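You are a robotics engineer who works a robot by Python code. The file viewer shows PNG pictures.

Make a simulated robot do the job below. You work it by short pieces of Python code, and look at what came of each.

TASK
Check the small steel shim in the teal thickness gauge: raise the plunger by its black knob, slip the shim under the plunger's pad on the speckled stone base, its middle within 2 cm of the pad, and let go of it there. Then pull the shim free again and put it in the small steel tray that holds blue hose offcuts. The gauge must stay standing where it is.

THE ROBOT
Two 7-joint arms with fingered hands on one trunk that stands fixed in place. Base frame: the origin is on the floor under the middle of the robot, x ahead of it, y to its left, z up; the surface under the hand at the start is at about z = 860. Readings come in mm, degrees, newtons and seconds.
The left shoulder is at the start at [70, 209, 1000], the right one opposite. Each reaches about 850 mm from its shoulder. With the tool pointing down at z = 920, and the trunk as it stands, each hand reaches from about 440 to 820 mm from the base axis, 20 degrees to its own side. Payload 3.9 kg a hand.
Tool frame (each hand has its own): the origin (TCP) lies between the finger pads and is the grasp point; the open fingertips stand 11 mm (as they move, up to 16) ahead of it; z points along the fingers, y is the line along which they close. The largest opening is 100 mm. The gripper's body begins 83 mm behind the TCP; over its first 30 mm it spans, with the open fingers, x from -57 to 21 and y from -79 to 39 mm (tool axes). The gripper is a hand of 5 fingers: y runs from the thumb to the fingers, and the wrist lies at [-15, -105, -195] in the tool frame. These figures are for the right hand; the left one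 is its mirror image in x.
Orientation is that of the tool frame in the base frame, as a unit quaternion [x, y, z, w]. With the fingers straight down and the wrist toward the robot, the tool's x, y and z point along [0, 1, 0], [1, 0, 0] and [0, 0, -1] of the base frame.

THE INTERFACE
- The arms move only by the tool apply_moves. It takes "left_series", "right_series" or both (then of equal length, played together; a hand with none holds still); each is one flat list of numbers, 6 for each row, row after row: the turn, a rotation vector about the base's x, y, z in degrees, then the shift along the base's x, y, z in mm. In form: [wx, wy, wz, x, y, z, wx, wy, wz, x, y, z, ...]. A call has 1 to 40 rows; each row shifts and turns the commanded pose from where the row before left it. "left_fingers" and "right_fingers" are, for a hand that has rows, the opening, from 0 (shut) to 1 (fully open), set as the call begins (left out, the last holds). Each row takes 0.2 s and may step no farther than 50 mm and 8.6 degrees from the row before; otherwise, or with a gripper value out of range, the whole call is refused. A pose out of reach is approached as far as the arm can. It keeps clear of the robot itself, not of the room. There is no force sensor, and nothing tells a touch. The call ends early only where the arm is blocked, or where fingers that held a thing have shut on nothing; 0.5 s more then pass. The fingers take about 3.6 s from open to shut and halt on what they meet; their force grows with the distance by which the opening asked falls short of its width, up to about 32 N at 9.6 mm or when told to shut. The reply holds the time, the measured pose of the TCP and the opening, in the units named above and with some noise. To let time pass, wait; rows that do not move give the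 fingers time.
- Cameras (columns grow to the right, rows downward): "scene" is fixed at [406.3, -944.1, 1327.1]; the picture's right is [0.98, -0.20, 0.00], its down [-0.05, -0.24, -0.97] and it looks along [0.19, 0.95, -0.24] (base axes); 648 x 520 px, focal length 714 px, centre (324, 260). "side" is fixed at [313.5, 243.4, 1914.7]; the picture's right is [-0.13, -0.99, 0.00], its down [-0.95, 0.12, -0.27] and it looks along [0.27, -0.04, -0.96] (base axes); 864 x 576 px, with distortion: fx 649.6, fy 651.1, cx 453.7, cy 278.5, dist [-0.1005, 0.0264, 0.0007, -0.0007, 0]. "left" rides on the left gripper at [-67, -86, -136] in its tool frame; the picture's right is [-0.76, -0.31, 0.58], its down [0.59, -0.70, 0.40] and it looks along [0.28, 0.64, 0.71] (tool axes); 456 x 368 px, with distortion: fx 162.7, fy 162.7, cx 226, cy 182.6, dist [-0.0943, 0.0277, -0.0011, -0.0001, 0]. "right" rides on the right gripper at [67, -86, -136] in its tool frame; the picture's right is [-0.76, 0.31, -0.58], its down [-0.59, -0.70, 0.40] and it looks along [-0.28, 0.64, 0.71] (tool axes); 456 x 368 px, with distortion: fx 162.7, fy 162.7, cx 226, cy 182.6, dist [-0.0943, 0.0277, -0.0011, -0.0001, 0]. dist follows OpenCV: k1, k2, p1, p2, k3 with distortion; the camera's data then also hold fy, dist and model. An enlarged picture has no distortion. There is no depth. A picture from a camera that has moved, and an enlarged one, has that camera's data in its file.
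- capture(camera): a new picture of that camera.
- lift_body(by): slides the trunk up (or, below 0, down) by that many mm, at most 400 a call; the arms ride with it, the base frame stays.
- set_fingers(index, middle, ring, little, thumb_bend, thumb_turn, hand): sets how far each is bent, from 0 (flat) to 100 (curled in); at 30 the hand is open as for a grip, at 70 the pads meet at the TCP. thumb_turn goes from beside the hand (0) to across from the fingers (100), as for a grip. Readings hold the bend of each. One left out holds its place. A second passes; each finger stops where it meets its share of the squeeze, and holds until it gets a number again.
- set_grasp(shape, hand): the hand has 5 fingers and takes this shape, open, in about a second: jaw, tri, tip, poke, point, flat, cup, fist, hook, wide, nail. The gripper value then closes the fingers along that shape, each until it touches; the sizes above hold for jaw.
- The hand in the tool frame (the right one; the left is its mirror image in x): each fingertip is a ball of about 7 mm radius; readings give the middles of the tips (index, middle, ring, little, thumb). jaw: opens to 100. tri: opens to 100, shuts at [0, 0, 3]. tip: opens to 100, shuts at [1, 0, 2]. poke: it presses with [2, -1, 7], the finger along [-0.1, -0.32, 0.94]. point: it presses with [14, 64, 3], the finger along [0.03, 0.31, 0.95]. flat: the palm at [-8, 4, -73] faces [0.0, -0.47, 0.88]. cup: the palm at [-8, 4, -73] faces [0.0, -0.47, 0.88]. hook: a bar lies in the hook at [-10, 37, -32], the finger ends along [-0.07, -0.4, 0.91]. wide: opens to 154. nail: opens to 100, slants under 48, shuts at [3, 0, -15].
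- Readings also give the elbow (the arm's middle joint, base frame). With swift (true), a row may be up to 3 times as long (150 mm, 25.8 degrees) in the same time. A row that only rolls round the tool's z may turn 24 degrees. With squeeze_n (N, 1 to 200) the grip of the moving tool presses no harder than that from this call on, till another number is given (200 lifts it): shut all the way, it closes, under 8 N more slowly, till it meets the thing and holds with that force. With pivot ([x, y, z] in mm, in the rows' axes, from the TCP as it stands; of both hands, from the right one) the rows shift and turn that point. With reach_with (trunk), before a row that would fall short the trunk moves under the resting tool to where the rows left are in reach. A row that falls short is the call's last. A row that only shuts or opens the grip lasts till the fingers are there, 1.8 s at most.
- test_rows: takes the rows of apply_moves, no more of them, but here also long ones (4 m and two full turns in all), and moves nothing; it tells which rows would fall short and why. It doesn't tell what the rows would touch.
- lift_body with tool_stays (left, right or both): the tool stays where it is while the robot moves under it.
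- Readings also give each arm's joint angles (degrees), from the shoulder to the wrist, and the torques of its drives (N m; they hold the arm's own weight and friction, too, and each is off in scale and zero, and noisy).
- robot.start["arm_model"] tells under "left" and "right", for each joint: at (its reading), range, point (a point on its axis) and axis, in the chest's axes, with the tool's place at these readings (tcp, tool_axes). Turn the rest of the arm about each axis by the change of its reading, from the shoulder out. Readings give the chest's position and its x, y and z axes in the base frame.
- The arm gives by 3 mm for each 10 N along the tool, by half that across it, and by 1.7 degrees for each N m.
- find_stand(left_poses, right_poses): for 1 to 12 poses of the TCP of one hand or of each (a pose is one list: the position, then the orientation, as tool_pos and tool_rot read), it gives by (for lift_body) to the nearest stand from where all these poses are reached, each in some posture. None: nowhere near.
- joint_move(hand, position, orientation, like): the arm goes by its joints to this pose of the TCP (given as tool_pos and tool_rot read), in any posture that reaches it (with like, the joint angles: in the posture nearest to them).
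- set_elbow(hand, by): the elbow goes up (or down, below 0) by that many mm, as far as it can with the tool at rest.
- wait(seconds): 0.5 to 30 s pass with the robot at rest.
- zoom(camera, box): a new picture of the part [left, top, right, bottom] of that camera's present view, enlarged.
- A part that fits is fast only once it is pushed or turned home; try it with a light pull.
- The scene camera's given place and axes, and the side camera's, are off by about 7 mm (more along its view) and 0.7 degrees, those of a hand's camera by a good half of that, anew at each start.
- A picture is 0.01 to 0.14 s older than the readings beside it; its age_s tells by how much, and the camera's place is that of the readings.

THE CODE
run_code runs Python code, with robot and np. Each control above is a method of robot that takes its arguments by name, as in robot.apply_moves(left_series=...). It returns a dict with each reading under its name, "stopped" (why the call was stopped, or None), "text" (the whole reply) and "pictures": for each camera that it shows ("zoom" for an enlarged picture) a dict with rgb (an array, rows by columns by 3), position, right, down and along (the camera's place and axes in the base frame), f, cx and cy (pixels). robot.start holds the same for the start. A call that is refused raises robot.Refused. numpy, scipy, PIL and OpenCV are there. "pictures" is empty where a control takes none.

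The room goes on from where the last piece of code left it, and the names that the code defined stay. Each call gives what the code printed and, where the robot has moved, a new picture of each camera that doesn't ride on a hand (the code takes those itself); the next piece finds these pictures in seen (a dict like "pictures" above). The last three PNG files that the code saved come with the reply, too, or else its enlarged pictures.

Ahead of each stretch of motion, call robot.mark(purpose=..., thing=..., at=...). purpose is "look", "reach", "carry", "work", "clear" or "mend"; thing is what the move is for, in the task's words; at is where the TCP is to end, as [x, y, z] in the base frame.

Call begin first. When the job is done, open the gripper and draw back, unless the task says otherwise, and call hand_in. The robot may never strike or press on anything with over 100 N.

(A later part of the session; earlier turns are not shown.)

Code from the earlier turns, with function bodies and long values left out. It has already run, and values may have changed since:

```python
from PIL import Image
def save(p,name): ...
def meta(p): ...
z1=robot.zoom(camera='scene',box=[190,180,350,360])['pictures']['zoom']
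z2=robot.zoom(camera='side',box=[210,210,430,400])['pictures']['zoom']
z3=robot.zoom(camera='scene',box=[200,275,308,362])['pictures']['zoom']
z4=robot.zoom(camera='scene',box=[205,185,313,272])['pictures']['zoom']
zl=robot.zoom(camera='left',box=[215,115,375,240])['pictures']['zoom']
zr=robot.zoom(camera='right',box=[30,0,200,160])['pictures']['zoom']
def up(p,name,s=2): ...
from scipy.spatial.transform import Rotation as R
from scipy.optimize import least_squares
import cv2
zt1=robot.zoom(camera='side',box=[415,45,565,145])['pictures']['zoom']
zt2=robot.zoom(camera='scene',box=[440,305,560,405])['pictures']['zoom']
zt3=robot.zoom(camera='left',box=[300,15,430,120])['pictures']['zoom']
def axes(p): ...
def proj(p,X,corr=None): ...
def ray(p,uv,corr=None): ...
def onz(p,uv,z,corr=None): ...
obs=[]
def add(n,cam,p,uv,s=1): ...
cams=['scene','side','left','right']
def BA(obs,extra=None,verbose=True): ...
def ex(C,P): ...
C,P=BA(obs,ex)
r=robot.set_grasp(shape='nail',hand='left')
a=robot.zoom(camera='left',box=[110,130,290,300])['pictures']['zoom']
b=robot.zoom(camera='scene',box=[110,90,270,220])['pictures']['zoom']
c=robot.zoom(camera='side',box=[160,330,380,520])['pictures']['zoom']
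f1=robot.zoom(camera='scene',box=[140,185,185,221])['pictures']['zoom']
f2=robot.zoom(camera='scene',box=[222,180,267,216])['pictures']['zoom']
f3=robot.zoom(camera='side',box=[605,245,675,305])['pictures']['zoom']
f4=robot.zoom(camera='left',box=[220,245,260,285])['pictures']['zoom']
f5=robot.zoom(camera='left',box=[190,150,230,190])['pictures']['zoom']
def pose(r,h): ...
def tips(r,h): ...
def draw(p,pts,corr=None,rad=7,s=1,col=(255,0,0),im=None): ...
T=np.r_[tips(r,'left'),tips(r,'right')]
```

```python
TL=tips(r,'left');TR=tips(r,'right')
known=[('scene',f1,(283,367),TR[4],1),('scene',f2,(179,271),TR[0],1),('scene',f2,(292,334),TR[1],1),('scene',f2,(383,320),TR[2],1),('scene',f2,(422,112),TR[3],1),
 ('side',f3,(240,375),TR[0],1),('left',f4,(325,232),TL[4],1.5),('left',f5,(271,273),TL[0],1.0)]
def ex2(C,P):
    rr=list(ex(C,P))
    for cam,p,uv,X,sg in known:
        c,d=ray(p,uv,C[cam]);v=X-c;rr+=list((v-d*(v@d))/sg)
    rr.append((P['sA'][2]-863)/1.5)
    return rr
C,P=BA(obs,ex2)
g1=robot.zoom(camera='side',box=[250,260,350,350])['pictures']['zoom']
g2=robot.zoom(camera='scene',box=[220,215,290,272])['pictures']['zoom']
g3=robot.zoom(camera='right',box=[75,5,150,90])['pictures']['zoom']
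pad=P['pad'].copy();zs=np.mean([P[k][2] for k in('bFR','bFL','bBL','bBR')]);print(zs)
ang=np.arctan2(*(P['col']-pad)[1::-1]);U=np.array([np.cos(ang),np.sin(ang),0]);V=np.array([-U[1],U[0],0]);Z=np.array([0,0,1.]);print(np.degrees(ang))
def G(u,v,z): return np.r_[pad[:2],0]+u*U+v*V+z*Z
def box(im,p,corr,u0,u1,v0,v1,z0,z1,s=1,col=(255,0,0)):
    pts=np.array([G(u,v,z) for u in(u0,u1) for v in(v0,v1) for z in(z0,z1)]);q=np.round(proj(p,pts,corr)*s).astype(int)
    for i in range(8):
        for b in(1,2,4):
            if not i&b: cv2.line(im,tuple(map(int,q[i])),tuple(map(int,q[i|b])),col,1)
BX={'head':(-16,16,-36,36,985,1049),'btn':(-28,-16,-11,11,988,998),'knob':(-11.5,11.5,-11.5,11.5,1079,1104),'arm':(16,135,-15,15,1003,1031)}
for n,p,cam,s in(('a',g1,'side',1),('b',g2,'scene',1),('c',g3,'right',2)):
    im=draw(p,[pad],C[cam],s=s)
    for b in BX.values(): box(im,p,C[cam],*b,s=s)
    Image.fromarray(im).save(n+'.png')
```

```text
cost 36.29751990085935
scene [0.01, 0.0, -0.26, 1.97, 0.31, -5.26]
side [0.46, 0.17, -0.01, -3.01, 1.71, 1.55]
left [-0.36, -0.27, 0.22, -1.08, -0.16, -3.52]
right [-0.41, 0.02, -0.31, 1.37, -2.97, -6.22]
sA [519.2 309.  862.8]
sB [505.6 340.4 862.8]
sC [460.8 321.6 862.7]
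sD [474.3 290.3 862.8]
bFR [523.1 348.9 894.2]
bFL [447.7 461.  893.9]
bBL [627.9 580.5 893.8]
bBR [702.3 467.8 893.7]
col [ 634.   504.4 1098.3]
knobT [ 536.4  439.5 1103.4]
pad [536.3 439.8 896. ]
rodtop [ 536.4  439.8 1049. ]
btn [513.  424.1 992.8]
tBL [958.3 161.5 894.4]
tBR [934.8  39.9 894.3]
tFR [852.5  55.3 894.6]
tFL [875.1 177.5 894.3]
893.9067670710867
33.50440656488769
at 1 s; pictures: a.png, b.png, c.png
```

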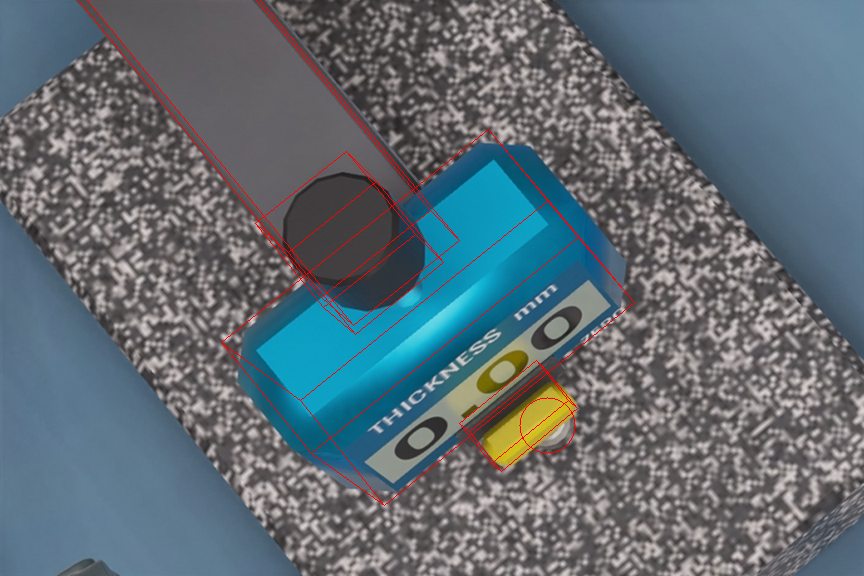

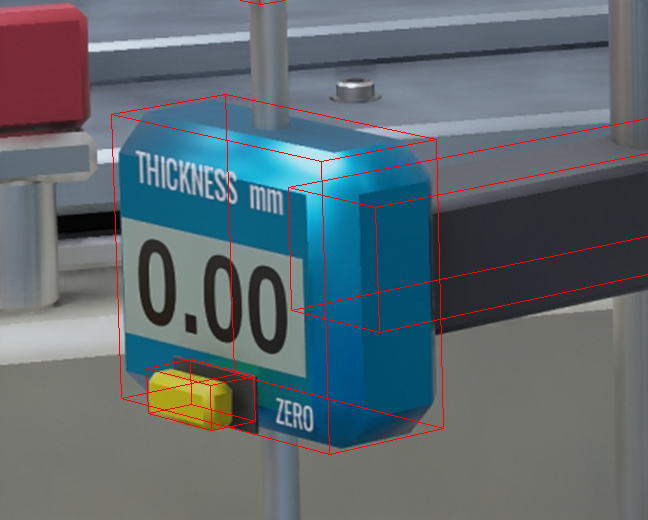

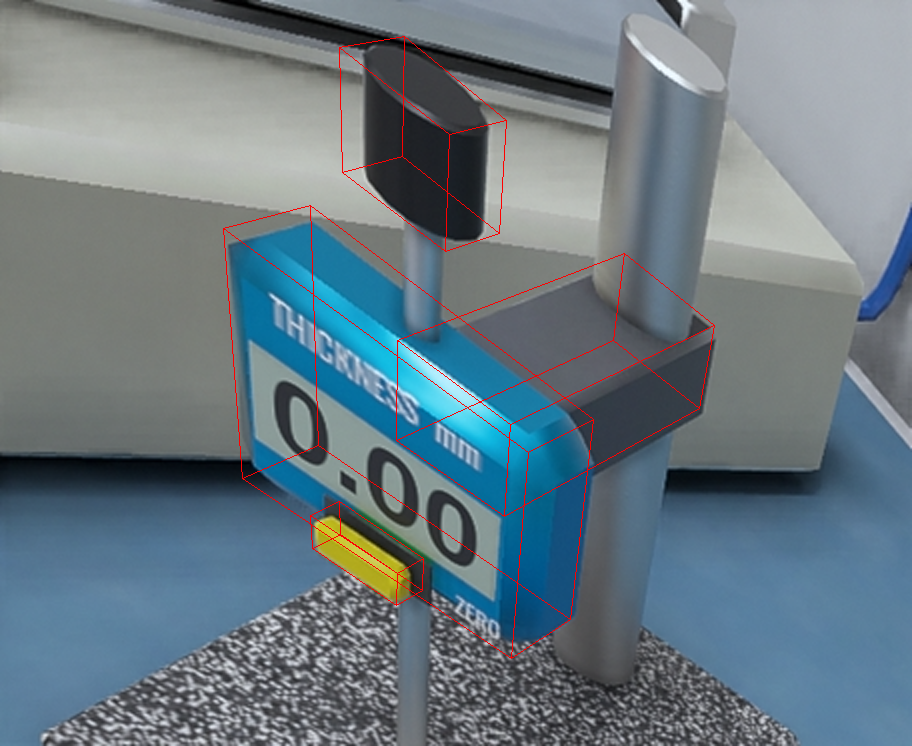

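```python
b=robot.zoom(camera='scene',box=[110,90,270,220])['pictures']['zoom']
c=robot.zoom(camera='side',box=[160,330,380,520])['pictures']['zoom']
def ontool(p,uv,corr,h,ax,val,rr=None):
    pp,q=pose(rr or r,h);c0,d=ray(p,uv,corr);c0=q.inv().apply(c0-pp);d=q.inv().apply(d);return c0+d*(val-c0[ax])/d[ax]
for n,uv,x in[('lknuck',(482,218),-47),('iPIP',(465,330),8),('iknuck',(420,215),11),('tIP',(195,413),3),('tMCP',(222,305),8),('tbase',(258,190),11),('ring',(183,55),-15),('back1',(283,55),-15),('back2',(460,170),-15),('palm',(230,178),-25)]:
    print(n,ontool(b,uv,C['scene'],'right',0,x))
for n,uv,z in[('cam',(660,310),-150),('cam1',(708,320),-150),('cam2',(650,262),-150),('cam3',(675,362),-150),('ringL',(243,380),-135),('ringR',(470,335),-135),('wL',(172,505),-170),('wR',(485,400),-170),('thumbb',(493,270),-70),('idxside',(415,130),-95),('idxside2',(445,270),-110),('lit',(192,215),-85)]:
    print(n,ontool(c,uv,C['side'],'left',2,z))
m1=robot.zoom(camera='side',box=[0,120,300,540])['pictures']['zoom'];save(m1,'a.png')
m2=robot.zoom(camera='scene',box=[110,160,390,340])['pictures']['zoom'];save(m2,'b.png')
m3=robot.zoom(camera='scene',box=[0,0,300,300])['pictures']['zoom'];save(m3,'c.png')
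```

```text
lknuck [-47.   21.1 -79.2]
iPIP [  8.   42.2 -36.9]
iknuck [ 11.   28.6 -75.9]
tIP [  3.  -57.5 -18.2]
tMCP [  8.  -44.2 -51.2]
tbase [ 11.  -28.6 -86.7]
ring [ -15.   -61.9 -130.2]
back1 [ -15.   -29.2 -129.6]
back2 [-15.   30.6 -92. ]
palm [-25.  -53.1 -93.5]
cam [ -71.6  -96.6 -150. ]
cam1 [ -82.2 -106.4 -150. ]
cam2 [ -75.7  -83.1 -150. ]
cam3 [ -68.3 -111.7 -150. ]
ringL [  45.7  -48.3 -135. ]
ringR [ -17.8  -71.8 -135. ]
wL [  65.3  -74.7 -170. ]
wR [ -20.9  -94.8 -170. ]
thumbb [-19.9 -47.4 -70. ]
idxside [-23.6   1.5 -95. ]
idxside2 [ -14.7  -46.4 -110. ]
lit [ 53.7  17.4 -85. ]
at 1 s; pictures: a.png, b.png, c.png
```

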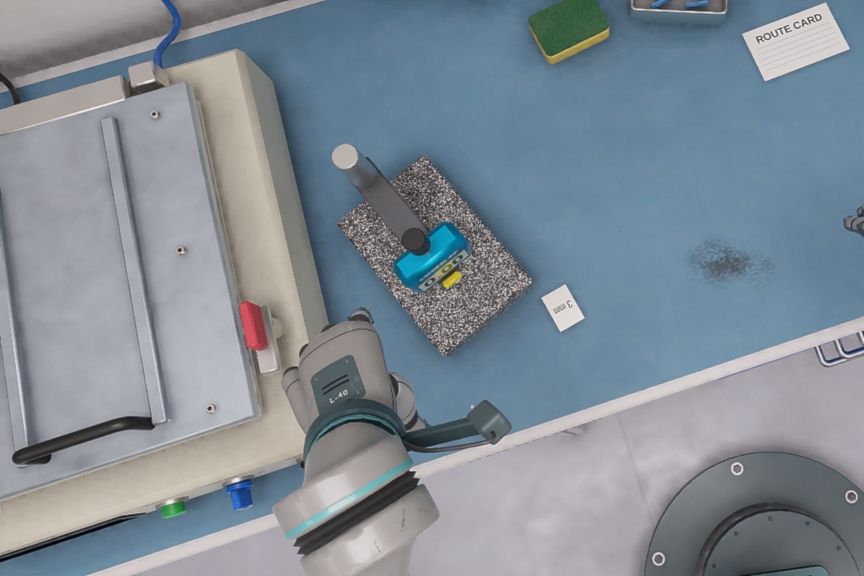

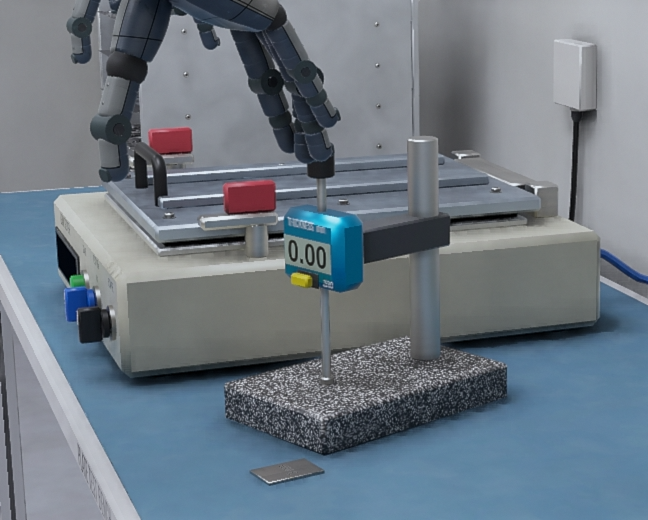

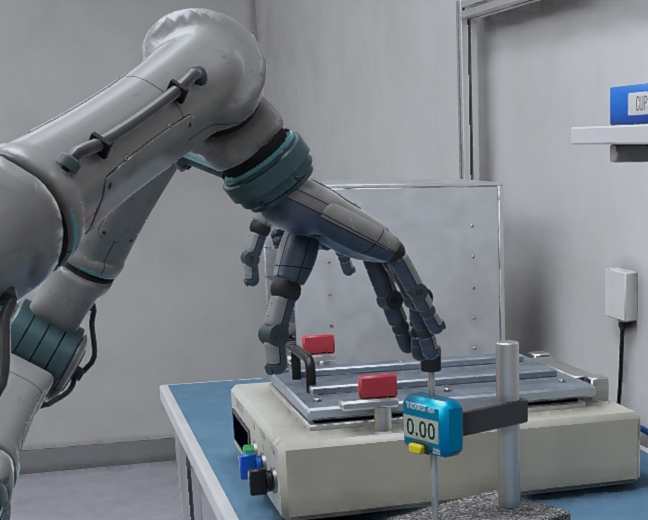

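```python
def tri(*views):
    M=np.zeros((3,3));bb=np.zeros(3);rs=[]
    for p,uv,corr in views:
        c0,d=ray(p,uv,corr);Q=np.eye(3)-np.outer(d,d);M+=Q;bb+=Q@c0;rs.append((c0,Q))
    X=np.linalg.solve(M,bb);return X,np.array([np.linalg.norm(Q@(X-c0)) for c0,Q in rs])
print('mach back top',tri((m1,(272,82),C['side']),(m2,(598,237),C['scene'])))
print('mach back top2',tri((m1,(237,50),C['side']),(m2,(566,219),C['scene'])))
print('mach front bottom',onz(m2,(132,374),864,C['scene']),onz(m2,(598,323),864,C['scene']))
print('red',tri((m1,(248,325),C['side']),(m2,(250,182),C['scene'])))
print('handle',tri((m1,(125,424),C['side']),(m2,(157,160),C['scene'])))
print('edge',onz(m1,(430,474),860,C['side']),onz(m1,(850,328),860,C['side']))
S0=seen['scene']
print('shelf',tri((m3,(571,127),C['scene']),(robot.start['pictures']['side'],(105,70),C['side'])))
print('jar top',tri((zt3,(175,55),C['left']),(S0,(543,298),C['scene'])))
print('stamp top',tri((zt1,(855,150),C['side']),(zt2,(535,245),C['scene'])))
for uv in[(300,303),(392,320),(458,295),(540,342),(303,418),(388,381),(452,412),(546,403)]: print('hose',onz(zt1,uv,866,C['side']))
print('sponge',onz(zt1,(120,505),888,C['side']),onz(zt1,(30,350),888,C['side']))
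def ori(head,lean=0,pitch=0):
    # tool y heading; lean>0: body leans to tool +x ; pitch>0: wrist lower
    h=np.radians(head);y=np.array([np.cos(h),np.sin(h),0]);z=np.array([0,0,-1.]);x=np.cross(y,z)
    return R.from_matrix(np.c_[x,y,z])*R.from_euler('x',-pitch,degrees=True)*R.from_euler('y',-lean,degrees=True)
print(ori(0,20).apply([0,0,-100]),ori(0,0,20).apply([0,0,-100]))
def fs(h,p,q):
    o=robot.find_stand(**{h+'_poses':[list(map(float,p))+q.as_quat().tolist()]});return o['text']
for x in(880,895):
  for pit in(20,30,40,50): print(x,pit,fs('left',[x,125,895],ori(-6,0,pit)))
```

```text
mach back top (array([814.1, 630.6, 965.1]), array([18.2, 18.2]))
mach back top2 (array([815.8, 660.5, 990.1]), array([11.3, 11.3]))
mach front bottom [364.9 608.9 864. ] [849.  692.7 864. ]
red (array([ 484.7,  628.7, 1042.4]), array([0.7, 0.7]))
handle (array([ 399. ,  749.4, 1047.2]), array([0.4, 0.4]))
edge [312.2 494.7 860. ] [418.7 -36.7 860. ]
shelf (array([ 721. ,  542.4, 1348.3]), array([0.3, 0.3]))
jar top (array([1020. ,  150.7,  960.8]), array([0.1, 0.1]))
stamp top (array([923.1, -24.9, 933.6]), array([1.7, 1.7]))
hose [931.2 144.6 866. ]
hose [921.2 116.  866. ]
hose [927.4  93.5 866. ]
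hose [907.1  69.8 866. ]
hose [890.1 149.2 866. ]
hose [899.6 120.3 866. ]
hose [886.  101.6 866. ]
hose [885.2  71.2 866. ]
sponge [855.6 211.8 888. ] [912.9 233.4 888. ]
[ 0.  34.2 94. ] [-34.2   0.   94. ]
880 20 by: None
880 30 by: None
880 40 by: None
880 50 by: None
895 20 by: None
895 30 by: None
895 40 by: None
895 50 by: None
at 1 s; pictures: scene, side
```

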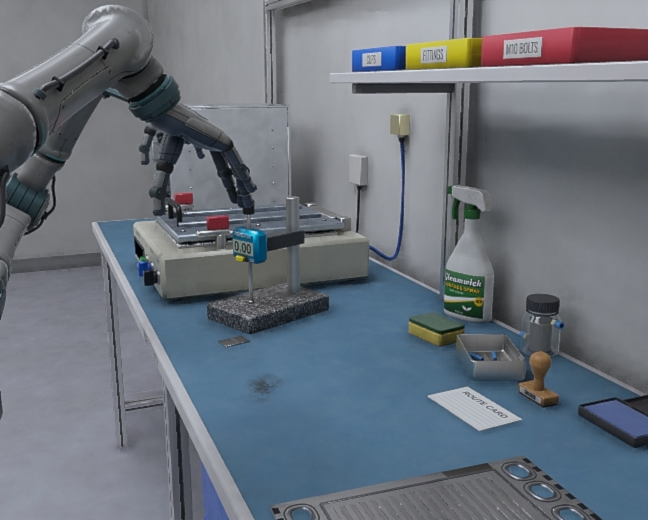

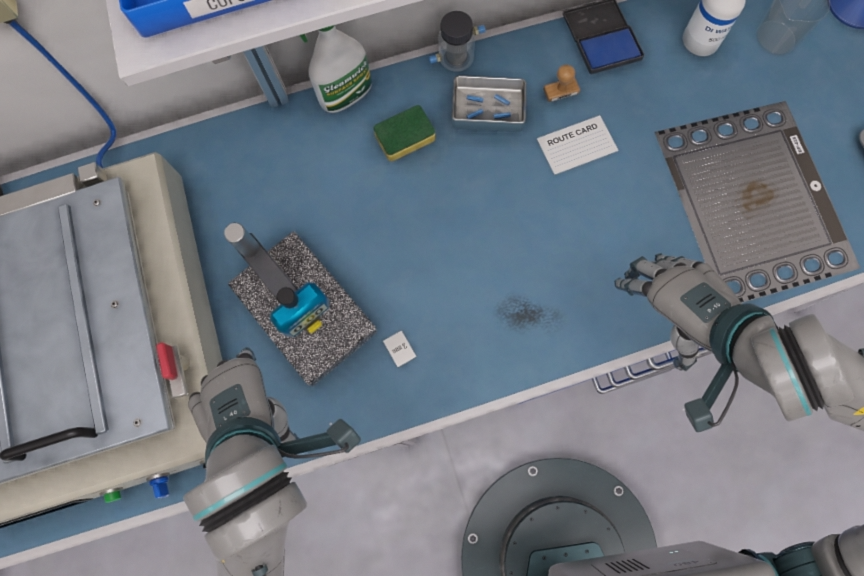

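```python
AM=robot.start['arm_model']
def fk(h,q,cz=1001.2,full=False):
    m=AM[h];Rm=np.eye(3);t=np.zeros(3);pts=[];axs=[]
    for i in range(7):
        p=np.array(m['point'][i]);a=np.array(m['axis'][i]);a=a/np.linalg.norm(a)
        pts.append(Rm@p+t);axs.append(Rm@a)
        Ri=cv2.Rodrigues(a*np.radians(q[i]-m['at'][i]))[0];t=t+Rm@(p-Ri@p);Rm=Rm@Ri
    off=np.array([-.6,-.1,cz]);pos=Rm@np.array(m['tcp'])+t+off;Ro=Rm@np.array(m['tool_axes']).T
    return (pos,Ro,np.array(pts)+off,np.array(axs)) if full else (pos,Ro)
for h in('left','right'):
    pos,Ro,pts,axs=fk(h,AM[h]['at'],full=True);print(h,pos,(pts-pos)@Ro)
    for e in(2,5,10,15,20,25,30,40):
        q=list(AM[h]['at']);q[3]=e;pts=fk(h,q,full=True)[2];print(e,np.linalg.norm(pts[5]-pts[1]).round(1),end='; ')
    print()
for pit in(0,20,40,50,60):
    for z in(900,930):
        lo,hi=700,920
        for _ in range(6):
            x=(lo+hi)/2;o=fs('left',[x,125,z],ori(-6,0,pit))
            if 'None' in o: hi=x
            else: lo=x;best=o
        print(pit,z,lo,best)
```

```text
left [ 399.5  444.5 1194. ] [[-144.3 -425.7  192.7]
 [ -81.1 -397.6  192.7]
 [  -9.1 -357.8  165.8]
 [ 143.8 -253.9   80.1]
 [ 119.8 -197.4  -13.4]
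 [  15.  -105.1 -194.9]
 [  15.   -72.1 -151. ]]
2 625.9; 5 627.0; 10 627.8; 15 627.4; 20 625.9; 25 623.1; 30 619.2; 40 607.8; 
right [ 432.    -0.1 1175.5] [[  20.1 -388.   174.3]
 [ -43.2 -416.2  174.3]
 [ -97.1 -402.1  108.2]
 [-204.8 -348.4  -56.3]
 [-156.6 -267.1 -116.2]
 [ -15.  -105.2 -195. ]
 [ -15.   -72.  -151. ]]
2 625.9; 5 627.0; 10 627.8; 15 627.4; 20 625.9; 25 623.1; 30 619.2; 40 607.8; 
0 900 765.3125 by: 100.0
0 930 765.3125 by: 100.0
20 900 823.75 by: 0.0
20 930 823.75 by: 100.0
40 900 865.0 by: 0.0
40 930 865.0 by: 0.0
50 900 875.3125 by: 0.0
50 930 875.3125 by: 0.0
60 900 882.1875 by: -100.0
60 930 882.1875 by: -100.0
at 1 s; pictures: scene, side
```

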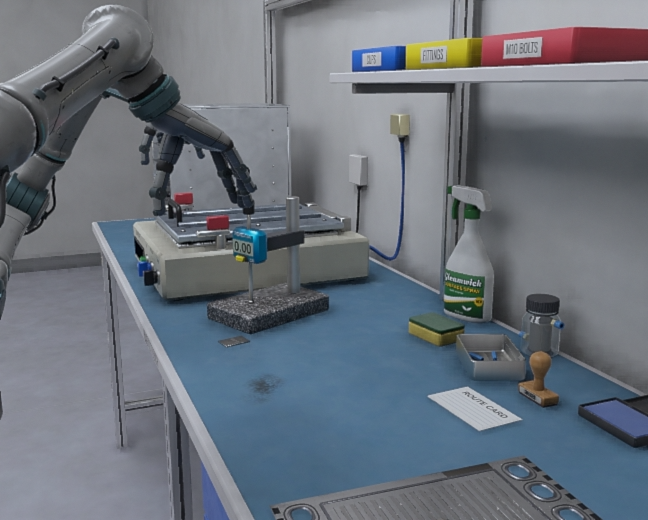

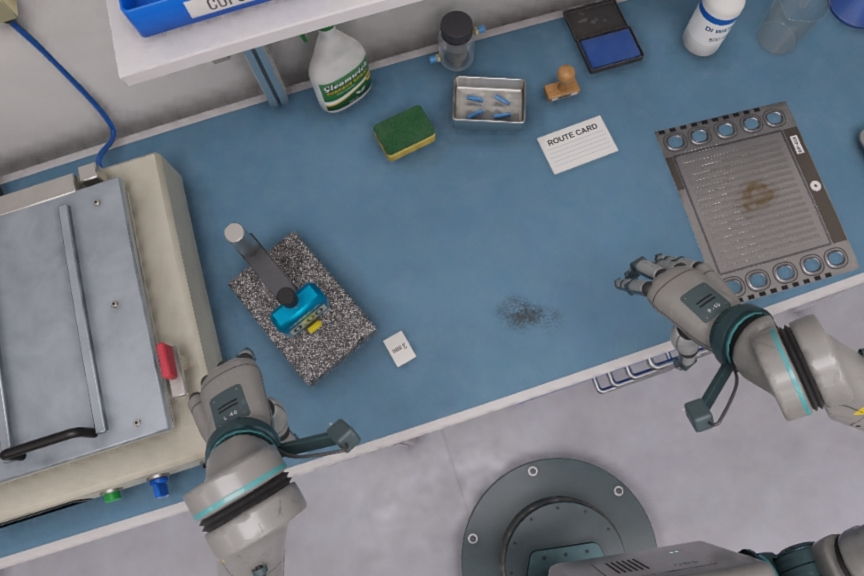

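```python
def row(p0,q0,p1,q1): return list(np.degrees((q1*q0.inv()).as_rotvec()))+list(np.array(p1,float)-p0)
def rows_of(poses): 
    o=[]
    for (p0,q0),(p1,q1) in zip(poses[:-1],poses[1:]): o+=row(np.array(p0,float),q0,p1,q1)
    return [float(x) for x in o]
pL,qL=pose(r,'left');pR,qR=pose(r,'right')
for x,pit in[(870,40),(880,40),(890,40),(900,40),(890,50),(900,50),(910,50)]:
    o=robot.test_rows(left_series=rows_of([(pL,qL),([600,300,1000],ori(0,0,20)),([x,125,930],ori(-6,0,pit))]));print(x,pit,o['text'])
```

```text
870 40 every row is in reach
left fingertips at the last pose, as now bent (base frame): [[912.0, 120.0, 965.0], [844.0, 137.0, 945.0], [838.0, 153.0, 946.0], [836.0, 163.0, 953.0], [828.0, 130.0, 890.0]]
880 40 every row is in reach
left fingertips at the last pose, as now bent (base frame): [[922.0, 120.0, 965.0], [854.0, 137.0, 945.0], [848.0, 153.0, 946.0], [846.0, 163.0, 953.0], [838.0, 130.0, 890.0]]
890 40 every row is in reach
left fingertips at the last pose, as now bent (base frame): [[932.0, 120.0, 965.0], [864.0, 137.0, 945.0], [858.0, 153.0, 946.0], [856.0, 163.0, 953.0], [848.0, 130.0, 890.0]]
900 40 every row is in reach
left fingertips at the last pose, as now bent (base frame): [[942.0, 120.0, 965.0], [874.0, 137.0, 945.0], [868.0, 153.0, 946.0], [866.0, 163.0, 953.0], [858.0, 130.0, 890.0]]
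890 50 every row is in reach
left fingertips at the last pose, as now bent (base frame): [[925.0, 121.0, 971.0], [861.0, 137.0, 940.0], [856.0, 153.0, 940.0], [852.0, 163.0, 946.0], [855.0, 129.0, 883.0]]
900 50 every row is in reach
left fingertips at the last pose, as now bent (base frame): [[935.0, 121.0, 971.0], [871.0, 137.0, 940.0], [866.0, 153.0, 940.0], [862.0, 163.0, 946.0], [865.0, 129.0, 883.0]]
910 50 every row is in reach
left fingertips at the last pose, as now bent (base frame): [[945.0, 121.0, 971.0], [881.0, 137.0, 940.0], [876.0, 153.0, 940.0], [872.0, 163.0, 946.0], [875.0, 129.0, 883.0]]
at 1 s; pictures: scene, side
```

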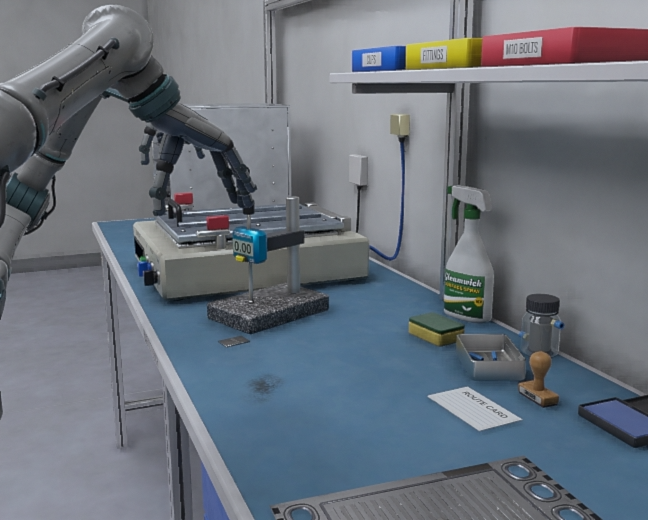

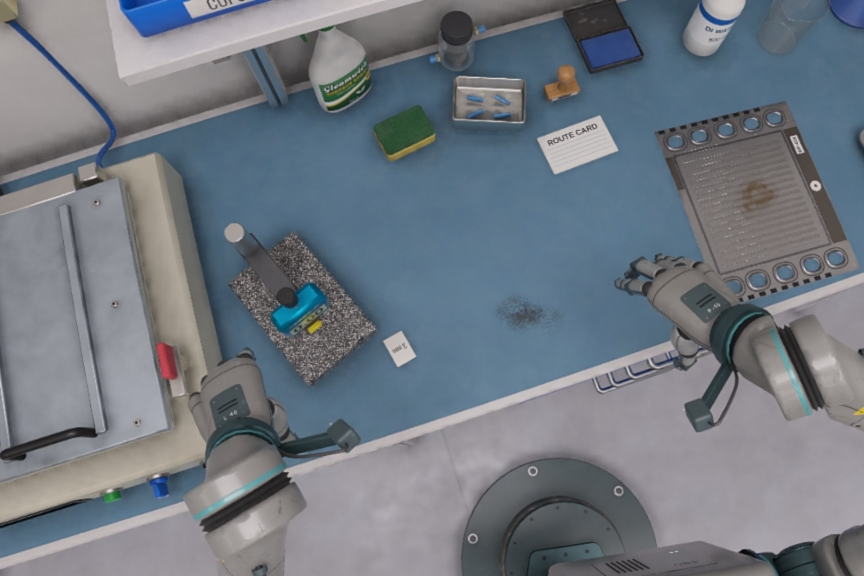

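```python
def chain(pts,step=6):
    o=[]
    for a,b in zip(pts[:-1],pts[1:]):
        a=np.array(a,float);b=np.array(b,float);n=max(2,int(np.linalg.norm(b[:3]-a[:3])/step)+1)
        o+=list(np.linspace(a,b,n))
    return o
def handmodel(h,ti=(3,22,-10),tt=(3,-22,-10),nail=True):
    s=chain([(13,25,-78,10),(8,42 if nail else 20+.42*ti[1],-37,10),(*ti,7)])+chain([(11,-29,-87,13),(9,-44,-51,11),(5,tt[1]-(17 if nail else 8),-22,10),(*tt,7.5)])
    nf=len(s)
    for x in np.linspace(0,1,8):
        s+=chain([(12-58*x,22,-83,12),(10-54*x,-8,-97,15),(-2-30*x,-42,-113,21)])
    s+=chain([(-15,-60,-132,35),(-15,-84,-167,44),(-15,-105,-195,50)],12)+chain([(15,-72,-138,10),(65,-92,-146,10)])+[np.array((72,-96,-147,20.))]
    for x,t in[(-7,(-9.4,-10.8,-29.9)),(-26,(-23.9,-15.8,-34.5)),(-45,(-35.5,-13.8,-41.9))]:
        s+=chain([(x,25,-78,9),(x*.9,22,-33,10),(*t,7)])
    s=np.array(s)
    if h=='left': s[:,0]*=-1
    return s
def world(s,p,q): return np.c_[p+q.apply(s[:,:3]),s[:,3]]
BX={'head':(-17,17,-38,38,983,1049),'btn':(-28,-16,-12,12,986,1000),'arm':(16,135,-16,16,1002,1032),'col':(104,130,-13,13,894,1099)}
def dbox(w,b,o=None,u=None,v=None,rnd=0):
    o=pad if o is None else o;u=U if u is None else u;v=V if v is None else v
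    l=np.c_[(w[:,:3]-o)@u,(w[:,:3]-o)@v,w[:,2]];lo=np.array(b[0::2])+rnd;hi=np.array(b[1::2])-rnd
    return (np.linalg.norm(np.maximum(0,np.maximum(lo-l,l-hi)),axis=1)-w[:,3]-rnd).min()
# machine side from the side camera (bottom edge on the bench)
ma,mb=onz(m1,(275,85),862,C['side']),onz(m1,(329,320),862,C['side']);print(ma,mb,onz(m1,(275,85),955,C['side']),onz(m1,(329,320),955,C['side']))
print(onz(zr,(0,134),864,C['right']),onz(zr,(323,140),864,C['right']))
def clear(w): return {k:round(dbox(w,b,rnd=6 if k=='head' else 0),1) for k,b in BX.items()}
HL=handmodel('left')
for hd in(-56,-30,0,20,34,45,56,70,90,110,124):
    sg=1 if hd>-40 else -1
    out=[]
    for ln in(10,14,18,22,26,30,35,40):
        q=ori(hd,sg*ln);a=ori(hd).apply([sg,0,0]);pin=np.r_[pad[:2],zs]+a*30
        p=pin-q.apply([-3,0,0]);cl=clear(world(HL,p,q));out.append((ln,float(min(cl.values()))))
    print(hd,out)
```

```text
[841.4 668.3 862. ] [512.7 607.2 862. ] [794.6 631.  955. ] [495.  575.3 955. ]
[409.2 597.2 864. ] [854.7 680.7 864. ]
-56 [(10, -25.0), (14, -22.0), (18, -18.7), (22, -14.4), (26, -13.8), (30, -8.7), (35, -0.5), (40, 7.7)]
-30 [(10, -2.8), (14, 0.8), (18, 0.8), (22, 0.8), (26, 1.2), (30, 0.8), (35, 0.8), (40, 1.1)]
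0 [(10, -13.8), (14, -7.1), (18, -0.4), (22, 6.2), (26, 12.8), (30, 19.3), (35, 27.3), (40, 31.8)]
20 [(10, -13.9), (14, -8.0), (18, -1.7), (22, 4.7), (26, 11.1), (30, 17.5), (35, 25.4), (40, 33.1)]
34 [(10, -13.3), (14, -6.7), (18, -0.1), (22, 6.3), (26, 12.6), (30, 18.9), (35, 26.6), (40, 34.0)]
45 [(10, -14.4), (14, -8.0), (18, -1.4), (22, 5.1), (26, 11.6), (30, 18.1), (35, 26.1), (40, 34.0)]
56 [(10, -13.7), (14, -8.0), (18, -1.7), (22, 4.7), (26, 11.1), (30, 17.4), (35, 25.3), (40, 33.2)]
70 [(10, -11.0), (14, -5.9), (18, -0.0), (22, 6.1), (26, 12.3), (30, 18.5), (35, 26.3), (40, 33.8)]
90 [(10, -4.7), (14, 0.4), (18, 5.9), (22, 11.7), (26, 17.6), (30, 23.4), (35, 30.6), (40, 37.9)]
110 [(10, -5.5), (14, 0.8), (18, 7.2), (22, 13.6), (26, 19.8), (30, 25.9), (35, 33.6), (40, 41.1)]
124 [(10, -3.6), (14, 2.8), (18, 9.1), (22, 15.3), (26, 21.5), (30, 27.5), (35, 34.9), (40, 42.3)]
at 1 s; pictures: none, as the robot has not moved
```

```python
from scipy.optimize import minimize
K=np.r_[pad[:2],1091.]
rng=np.array(AM['right']['range'])
def mindist(h,X,cz,mg=0):
    best=None;rg=np.array(AM[h]['range'])
    for s in range(12):
        q0=np.random.uniform(rg[:4,0],rg[:4,1])
        o=minimize(lambda q:np.linalg.norm(fk(h,list(q)+[0,0,0],cz,True)[2][5]-X),q0,bounds=[(a+mg,b-mg) for a,b in rg[:4]])
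        if best is None or o.fun<best.fun: best=o
    return round(best.fun,1),best.x
for cz in(1001,1090,1190): print(cz,mindist('right',K,cz),mindist('right',K,cz,3))
print(mindist('right',np.r_[pad[:2],1001],1001))
for hd,ln in[(-60,-60),(-55,-75),(-50,-85),(175,75),(185,85)]:
  for d in(0,30,60):
    q=ori(hd,ln);w=q.apply([15,105,195]);w[2]=0;w/=np.linalg.norm(w)
    o=robot.test_rows(right_series=rows_of([(pR,qR),(K-w*150,q),(K-w*d,q)]));print(hd,ln,d,w,o['text'].split('right fingertips')[0])
```

```text
1001 (np.float64(216.9), array([100.9, -23. ,  90. ,  48.5])) (np.float64(226.5), array([100.9, -20. ,  90. ,  52.7]))
1090 (np.float64(213.5), array([ 90.1, -23. ,  90. ,  49.3])) (np.float64(223.3), array([ 90.1, -20. ,  90. ,  53.5]))
1190 (np.float64(217.6), array([ 78. , -23. ,  90. ,  48.3])) (np.float64(227.2), array([ 78. , -20. ,  90. ,  52.5]))
(np.float64(213.5), array([ 90. , -23. ,  90. ,  49.3]))
-60 -60 0 [ 1. -0.  0.] right hand would fall short: row 1, 2 (row 1: the arm would meet the robot's body; short by 160.0 mm and 35.0 degrees; no clear posture reaches the last pose from here; with reach_with the robot looks for a place from which the rows are in reach)

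-60 -60 30 [ 1. -0.  0.] right hand would fall short: row 1, 2 (row 1: the arm would meet the robot's body; short by 160.0 mm and 35.0 degrees; no clear posture reaches the last pose from here; with reach_with the robot looks for a place from which the rows are in reach)

-60 -60 60 [ 1. -0.  0.] right hand would fall short: row 1, 2 (row 1: the arm would meet the robot's body; short by 160.0 mm and 35.0 degrees; no clear posture reaches the last pose from here; with reach_with the robot looks for a place from which the rows are in reach)

-55 -75 0 [1.  0.1 0. ] right hand would fall short: row 1, 2 (row 1: the arm would meet the robot's body; short by 123.0 mm and 30.0 degrees; no clear posture reaches the last pose from here; with reach_with the robot looks for a place from which the rows are in reach)

-55 -75 30 [1.  0.1 0. ] right hand would fall short: row 1, 2 (row 1: the arm would meet the robot's body; short by 123.0 mm and 30.0 degrees; no clear posture reaches the last pose from here; with reach_with the robot looks for a place from which the rows are in reach)

-55 -75 60 [1.  0.1 0. ] right hand would fall short: row 1, 2 (row 1: the arm would meet the robot's body; short by 123.0 mm and 30.0 degrees; no clear posture reaches the last pose from here; with reach_with the robot looks for a place from which the rows are in reach)

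-50 -85 0 [1.  0.2 0. ] right hand would fall short: row 1, 2 (row 1: the arm would meet the robot's body; short by 101.0 mm and 26.0 degrees; no clear posture reaches the last pose from here; with reach_with the robot looks for a place from which the rows are in reach)

-50 -85 30 [1.  0.2 0. ] right hand would fall short: row 1, 2 (row 1: the arm would meet the robot's body; short by 101.0 mm and 26.0 degrees; no clear posture reaches the last pose from here; with reach_with the robot looks for a place from which the rows are in reach)

-50 -85 60 [1.  0.2 0. ] right hand would fall short: row 1, 2 (row 1: the arm would meet the robot's body; short by 101.0 mm and 26.0 degrees; no clear posture reaches the last pose from here; with reach_with the robot looks for a place from which the rows are in reach)

175 75 0 [-0.4  0.9  0. ] right hand would fall short: row 1, 2 (row 1: joint 7 at its end (1 is at the shoulder); short by 310.0 mm and 136.0 degrees; no clear posture reaches the last pose from here; with reach_with the robot looks for a place from which the rows are in reach)

175 75 30 [-0.4  0.9  0. ] right hand would fall short: row 1, 2 (row 1: joint 7 at its end (1 is at the shoulder); short by 310.0 mm and 136.0 degrees; no clear posture reaches the last pose from here; with reach_with the robot looks for a place from which the rows are in reach)

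175 75 60 [-0.4  0.9  0. ] right hand would fall short: row 1, 2 (row 1: joint 7 at its end (1 is at the shoulder); short by 310.0 mm and 136.0 degrees; no clear posture reaches the last pose from here; with reach_with the robot looks for a place from which the rows are in reach)

185 85 0 [-0.6  0.8  0. ] right hand would fall short: row 1, 2 (row 1: joint 7 at its end (1 is at the shoulder); short by 287.0 mm and 127.0 degrees; no clear posture reaches the last pose from here; with reach_with the robot looks for a place from which the rows are in reach)

185 85 30 [-0.6  0.8  0. ] right hand would fall short: row 1, 2 (row 1: joint 7 at its end (1 is at the shoulder); short by 287.0 mm and 127.0 degrees; no clear posture reaches the last pose from here; with reach_with the robot looks for a place from which the rows are in reach)

185 85 60 [-0.6  0.8  0. ] right hand would fall short: row 1, 2 (row 1: joint 7 at its end (1 is at the shoulder); short by 287.0 mm and 127.0 degrees; no clear posture reaches the last pose from here; with reach_with the robot looks for a place from which the rows are in reach)
at 1 s; pictures: scene, side
```

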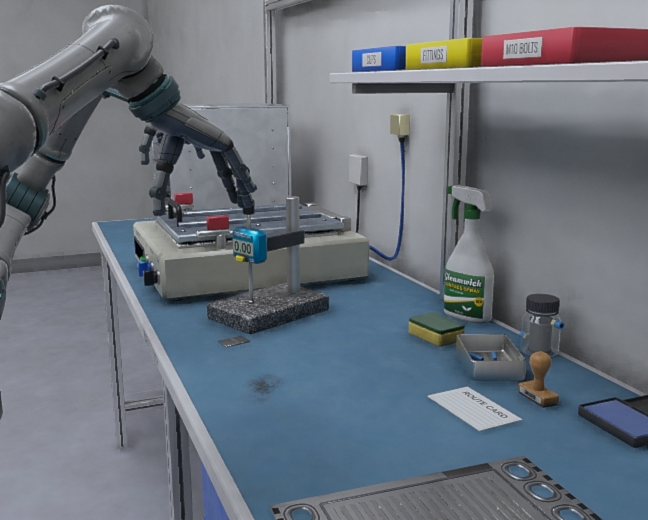

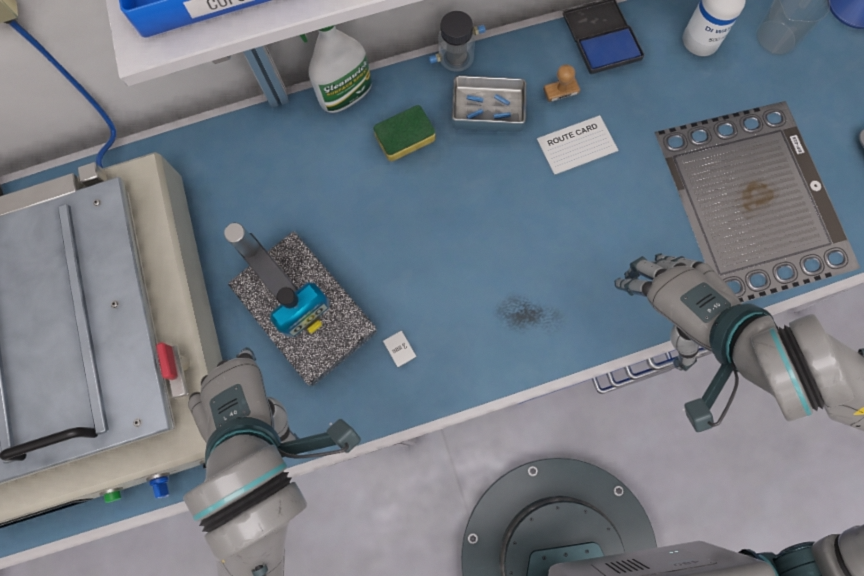

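```python
Wt=np.array([15,105.2,195.]);Wt_n=Wt/np.linalg.norm(Wt)
def aim(az,el,roll,h='right',w=None):
    # wrist->point direction az, el (deg, el>0 pointing down); roll 0 = palm down, >0 = index side up (right hand)
    wt=(Wt if w is None else np.array(w,float)).copy()
    if h=='left' and w is None: wt[0]*=-1
    wt/=np.linalg.norm(wt);xt=np.array([1.,0,0]);xt-=wt*(xt@wt);xt/=np.linalg.norm(xt)
    a,e=np.radians([az,el]);d=np.array([np.cos(a)*np.cos(e),np.sin(a)*np.cos(e),-np.sin(e)]);l=np.array([-np.sin(a),np.cos(a),0])
    return R.from_rotvec(d*np.radians(roll))*R.from_matrix(np.c_[d,l,np.cross(d,l)]@np.c_[wt,xt,np.cross(wt,xt)].T)
def T2(Rp,Lp=None):
    kw={'right_series':rows_of([(pR,qR)]+Rp)}
    if Lp: kw['left_series']=rows_of([(pL,qL)]+Lp)
    return robot.test_rows(**kw)['text'].split('\nright fingertips')[0].split('\nleft fingertips')[0]
Laway=[(pL+[0,150,0],qL)]*3
for roll in(0,45,90,-45):
  for d in(0,15,30,45):
    q=aim(71,0,roll);w=q.apply(Wt_n)
    print(roll,d,T2([(np.array([540,150,1120.]),aim(45,25,roll/2)),(K-w*100,q),(K-w*d,q)],Laway))
```

```text
0 0 every row is in reach
0 15 every row is in reach
0 30 every row is in reach
0 45 every row is in reach
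45 0 every row is in reach
45 15 every row is in reach
45 30 every row is in reach
45 45 every row is in reach
90 0 every row is in reach
90 15 every row is in reach
90 30 every row is in reach
90 45 every row is in reach
-45 0 every row is in reach
-45 15 every row is in reach
-45 30 every row is in reach
-45 45 every row is in reach
at 1 s; pictures: scene, side
```

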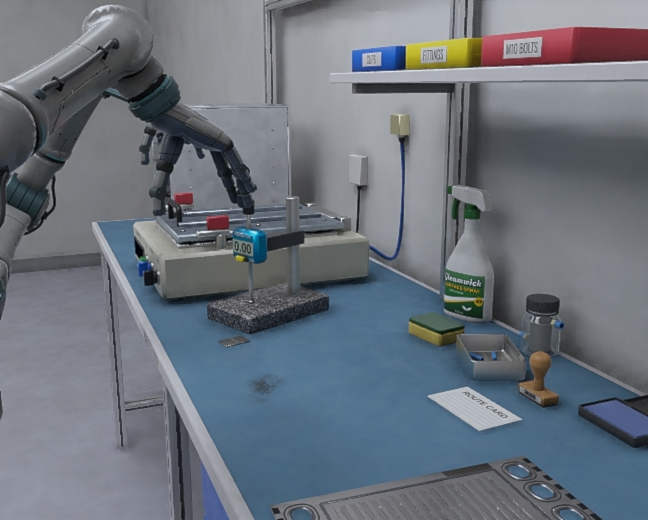

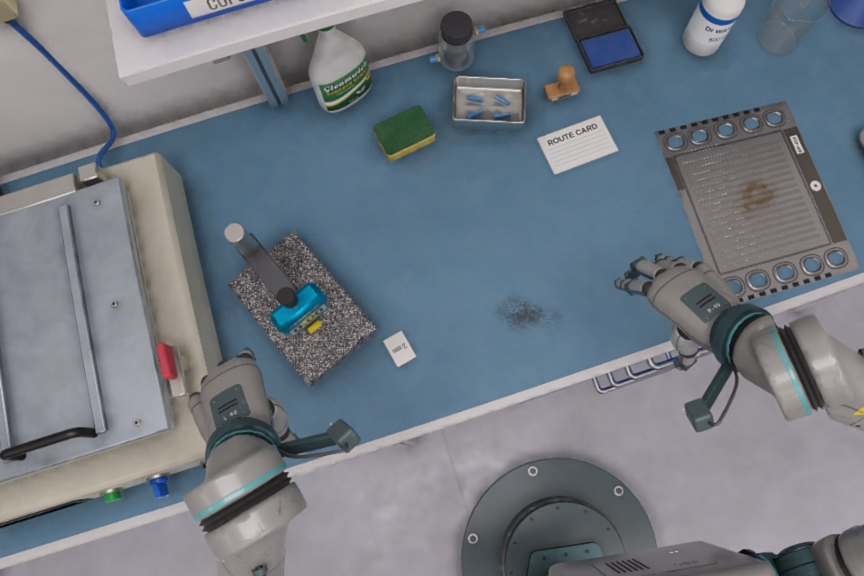

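```python
mo=np.array([409.,594,0]);mu=np.array([np.cos(np.radians(10.5)),np.sin(np.radians(10.5)),0]);mv=np.cross(Z,mu)
MB={'mach':(-50,460,0,400,860,985),'lid':(-25,420,45,400,985,1015),'red':(30,112,5,40,985,1044),'handle':(-5,35,90,260,1000,1060)}
def room(w):
    d=clear(w);d.update({k:round(dbox(w,b,mo,mu,mv),1) for k,b in MB.items()});return {k:float(v) for k,v in d.items()}
def pair(a,b): return float((np.linalg.norm(a[:,None,:3]-b[None,:,:3],axis=2)-a[:,None,3]-b[None,:,3]).min().round(1))
HR=handmodel('right',(1,19,2),(1,-19,3),nail=False);HRo=handmodel('right',(1,35,3),(1,-35,4),nail=False)
def wr_margin(W,cz):
    # joint 2 value needed to bring the right wrist to W
    s=np.array([69.4,-208.9,cz]);v=W-s;d=np.linalg.norm(v);a,b=289.6,338.2
    if d>a+b: return None
    return round(23-(np.degrees(np.arcsin(v[1]/d))-np.degrees(np.arccos((a*a+d*d-b*b)/(2*a*d)))),1)
pts=fk('right',[90,-23,90,49.3,0,0,0],1001,True)[2];print('at limit',wr_margin(pts[5],1001),pts[3],pts[5])
for hd,ln in[(-47,-90),(-47,-80),(-47,-70),(-40,-80),(-35,-85),(-55,-80),(189,90),(189,80),(180,85)]:
    q=ori(hd,ln);p=K-q.apply([1,0,3]);W=p+q.apply(-Wt);w=world(HR,p,q)
    print(hd,ln,W,[wr_margin(W,cz) for cz in(1001,1050,1100)],clear(w)['head'])
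    for hl in(-10,0,10,20,34):
        ql=ori(hl,23);pin=np.r_[pad[:2],zs]+ori(hl).apply([30,0,0]);wl=world(HL,pin-ql.apply([-3,0,0]),ql)
        print('    ',hl,pair(w,wl),pair(world(HRo,p,q),wl),room(wl) if (hd,ln)==(-47,-90) else '')
```

```text
at limit -5.9 [ 323.  -69. 1001.] [ 453.7  242.9 1000.9]
-47 -90 [ 319.8  381.7 1075. ] [None, None, None] 5.9
     -10 34.4 32.2 {'head': 10.4, 'btn': 47.2, 'arm': 16.4, 'col': 32.6, 'mach': 24.5, 'lid': 35.3, 'red': -14.1, 'handle': 63.5}
     0 26.9 26.9 {'head': 7.9, 'btn': 43.9, 'arm': 20.9, 'col': 37.0, 'mach': 30.4, 'lid': 45.1, 'red': -2.1, 'handle': 75.2}
     10 16.2 16.2 {'head': 6.4, 'btn': 40.6, 'arm': 25.6, 'col': 40.1, 'mach': 39.5, 'lid': 59.1, 'red': 20.8, 'handle': 91.3}
     20 -0.0 -0.0 {'head': 6.3, 'btn': 37.6, 'arm': 30.3, 'col': 46.2, 'mach': 51.5, 'lid': 77.0, 'red': 45.3, 'handle': 112.7}
     34 -17.7 -17.7 {'head': 7.9, 'btn': 32.3, 'arm': 34.6, 'col': 58.0, 'mach': 55.5, 'lid': 105.5, 'red': 67.9, 'handle': 149.0}
-47 -80 [ 320.   381.8 1109.6] [None, None, None] 14.5
     -10 40.4 36.1 
     0 34.1 33.3 
     10 23.7 23.7 
     20 8.9 8.9 
     34 -8.0 -8.0 
-47 -70 [ 324.5  386.1 1143.7] [None, None, None] 23.1
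     -10 46.2 39.3 
     0 41.5 38.8 
     10 33.8 33.8 
     20 21.2 21.2 
     34 6.5 6.5 
-40 -80 [ 328.6  355.9 1109.6] [None, np.float64(-35.2), np.float64(-33.6)] 11.2
     -10 45.7 37.7 
     0 38.3 35.3 
     10 32.6 32.3 
     20 19.0 19.0 
     34 -0.0 -0.0 
-35 -85 [ 336.2  337.4 1092.3] [np.float64(-27.1), np.float64(-25.7), np.float64(-25.3)] 4.4
     -10 47.6 38.1 
     0 39.0 34.9 
     10 31.6 31.0 
     20 22.8 22.8 
     34 1.0 1.0 
-55 -80 [ 314.   412.5 1109.6] [None, None, None] 17.8
     -10 35.2 33.9 
     0 26.8 26.8 
     10 11.6 11.6 
     20 -1.2 -1.2 
     34 -16.1 -16.1 
189 90 [ 671.2  260.7 1107. ] [None, None, None] 28.0
     -10 64.2 53.1 
     0 62.3 49.5 
     10 60.7 47.0 
     20 57.0 45.6 
     34 47.5 40.7 
189 80 [ 670.3  266.4 1141.1] [None, None, None] 32.6
     -10 64.3 53.1 
     0 62.4 49.5 
     10 61.1 47.0 
     20 58.5 45.9 
     34 50.4 42.9 
180 85 [ 641.5  243.9 1124.2] [None, None, None] 30.4
     -10 62.5 49.8 
     0 61.1 47.2 
     10 58.2 45.9 
     20 52.6 43.8 
     34 42.4 36.5
at 1 s; pictures: none, as the robot has not moved
```

```python
K=np.r_[pad[:2],1093.]
for hd,ln,pt in[(9,-90,0),(9,-80,0),(9,-75,0),(9,-70,0),(0,-80,0),(0,-75,0),(-5,-80,0),(18,-80,0),(9,-80,10),(5,-80,20),(5,-80,30),(133,90,0)]:
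    q=ori(hd,ln,pt);p=K-q.apply([1,0,3]);W=p+q.apply(-Wt);w=world(HR,p,q)
    print(hd,ln,pt,W,[float(round(wr_margin(W,cz)+5.9,1)) for cz in(1001,1050,1100,1150)],clear(w)['head'],end=' | ')
    for hl in(10,20,34,45):
        ql=ori(hl,23);pin=np.r_[pad[:2],zs]+ori(hl).apply([30,0,0]);wl=world(HL,pin-ql.apply([-3,0,0]),ql)
        print(hl,pair(w,wl),pair(world(HRo,p,q),wl),end='; ')
    print()
im=draw(c,[pad],C['side'])
for s in world(handmodel('left',(0,54,0),(0,-58,3),False),pL,qL): draw(c,s[:3],C['side'],rad=s[3],im=im)
Image.fromarray(im).save('a.png')
im=draw(m3,[pad],C['scene'],s=2)
for s in world(handmodel('right',(0,54,0),(0,-58,3),False),pR,qR)[::2]: draw(m3,s[:3],C['scene'],rad=s[3],im=im,s=2)
Image.fromarray(im).save('b.png')
```

```text
9 -90 0 [ 463.4  227.7 1077. ] [2.2, 3.1, 3.1, 2.3] -3.0 | 10 60.9 47.2; 20 57.6 44.6; 34 46.6 38.1; 45 36.6 34.0; 
9 -80 0 [ 463.4  228.  1111.6] [1.0, 2.5, 3.1, 2.9] 6.2 | 10 61.1 47.1; 20 59.1 45.6; 34 50.7 40.6; 45 42.6 37.7; 
9 -75 0 [ 463.   230.3 1128.8] [-0.5, 1.5, 2.4, 2.4] 10.7 | 10 61.1 47.1; 20 59.5 45.8; 34 52.6 41.9; 45 45.6 39.2; 
9 -70 0 [ 462.4  234.1 1145.7] [-2.8, -0.1, 1.1, 1.5] 15.3 | 10 61.1 47.0; 20 59.9 46.0; 34 54.3 43.2; 45 48.3 40.8; 
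0 -80 0 [ 431.1  242.  1111.6] [1.0, 2.1, 2.5, 2.4] 5.8 | 10 59.4 45.7; 20 54.2 42.7; 34 44.1 38.0; 45 36.7 35.3; 
0 -75 0 [ 431.1  244.4 1128.8] [-0.3, 1.2, 1.8, 1.9] 10.4 | 10 59.8 45.9; 20 55.6 43.6; 34 46.8 39.5; 45 40.3 38.1; 
-5 -80 0 [ 414.3  251.9 1111.6] [-0.2, 0.9, 1.2, 1.1] 5.5 | 10 57.3 44.4; 20 50.7 40.6; 34 40.5 36.9; 45 34.3 33.9; 
18 -80 0 [ 497.4  219.2 1111.6] [-2.8, -0.4, 0.5, 0.2] 5.5 | 10 62.0 49.1; 20 61.0 46.9; 34 56.8 44.1; 45 49.3 39.9; 
9 -80 10 [ 461.8  227.7 1093.1] [2.0, 3.1, 3.4, 2.9] 10.0 | 10 59.7 44.8; 20 56.0 41.9; 34 44.9 35.4; 45 35.4 31.8; 
5 -80 20 [ 448.8  233.6 1074.5] [2.4, 3.1, 3.1, 2.4] 11.6 | 10 57.1 42.2; 20 49.4 37.0; 34 35.8 30.3; 45 26.0 25.1; 
5 -80 30 [ 453.5  234.  1056.5] [2.1, 2.6, 2.3, 1.2] 12.7 | 10 55.5 41.8; 20 46.7 35.6; 34 31.9 28.2; 45 21.3 21.0; 
133 90 0 [ 463.3  227.8 1109. ] [1.2, 2.6, 3.2, 2.9] 30.9 | 10 23.4 21.1; 20 12.6 12.0; 34 -0.9 -0.9; 45 -4.8 -4.8;
at 1 s; pictures: a.png, b.png
```

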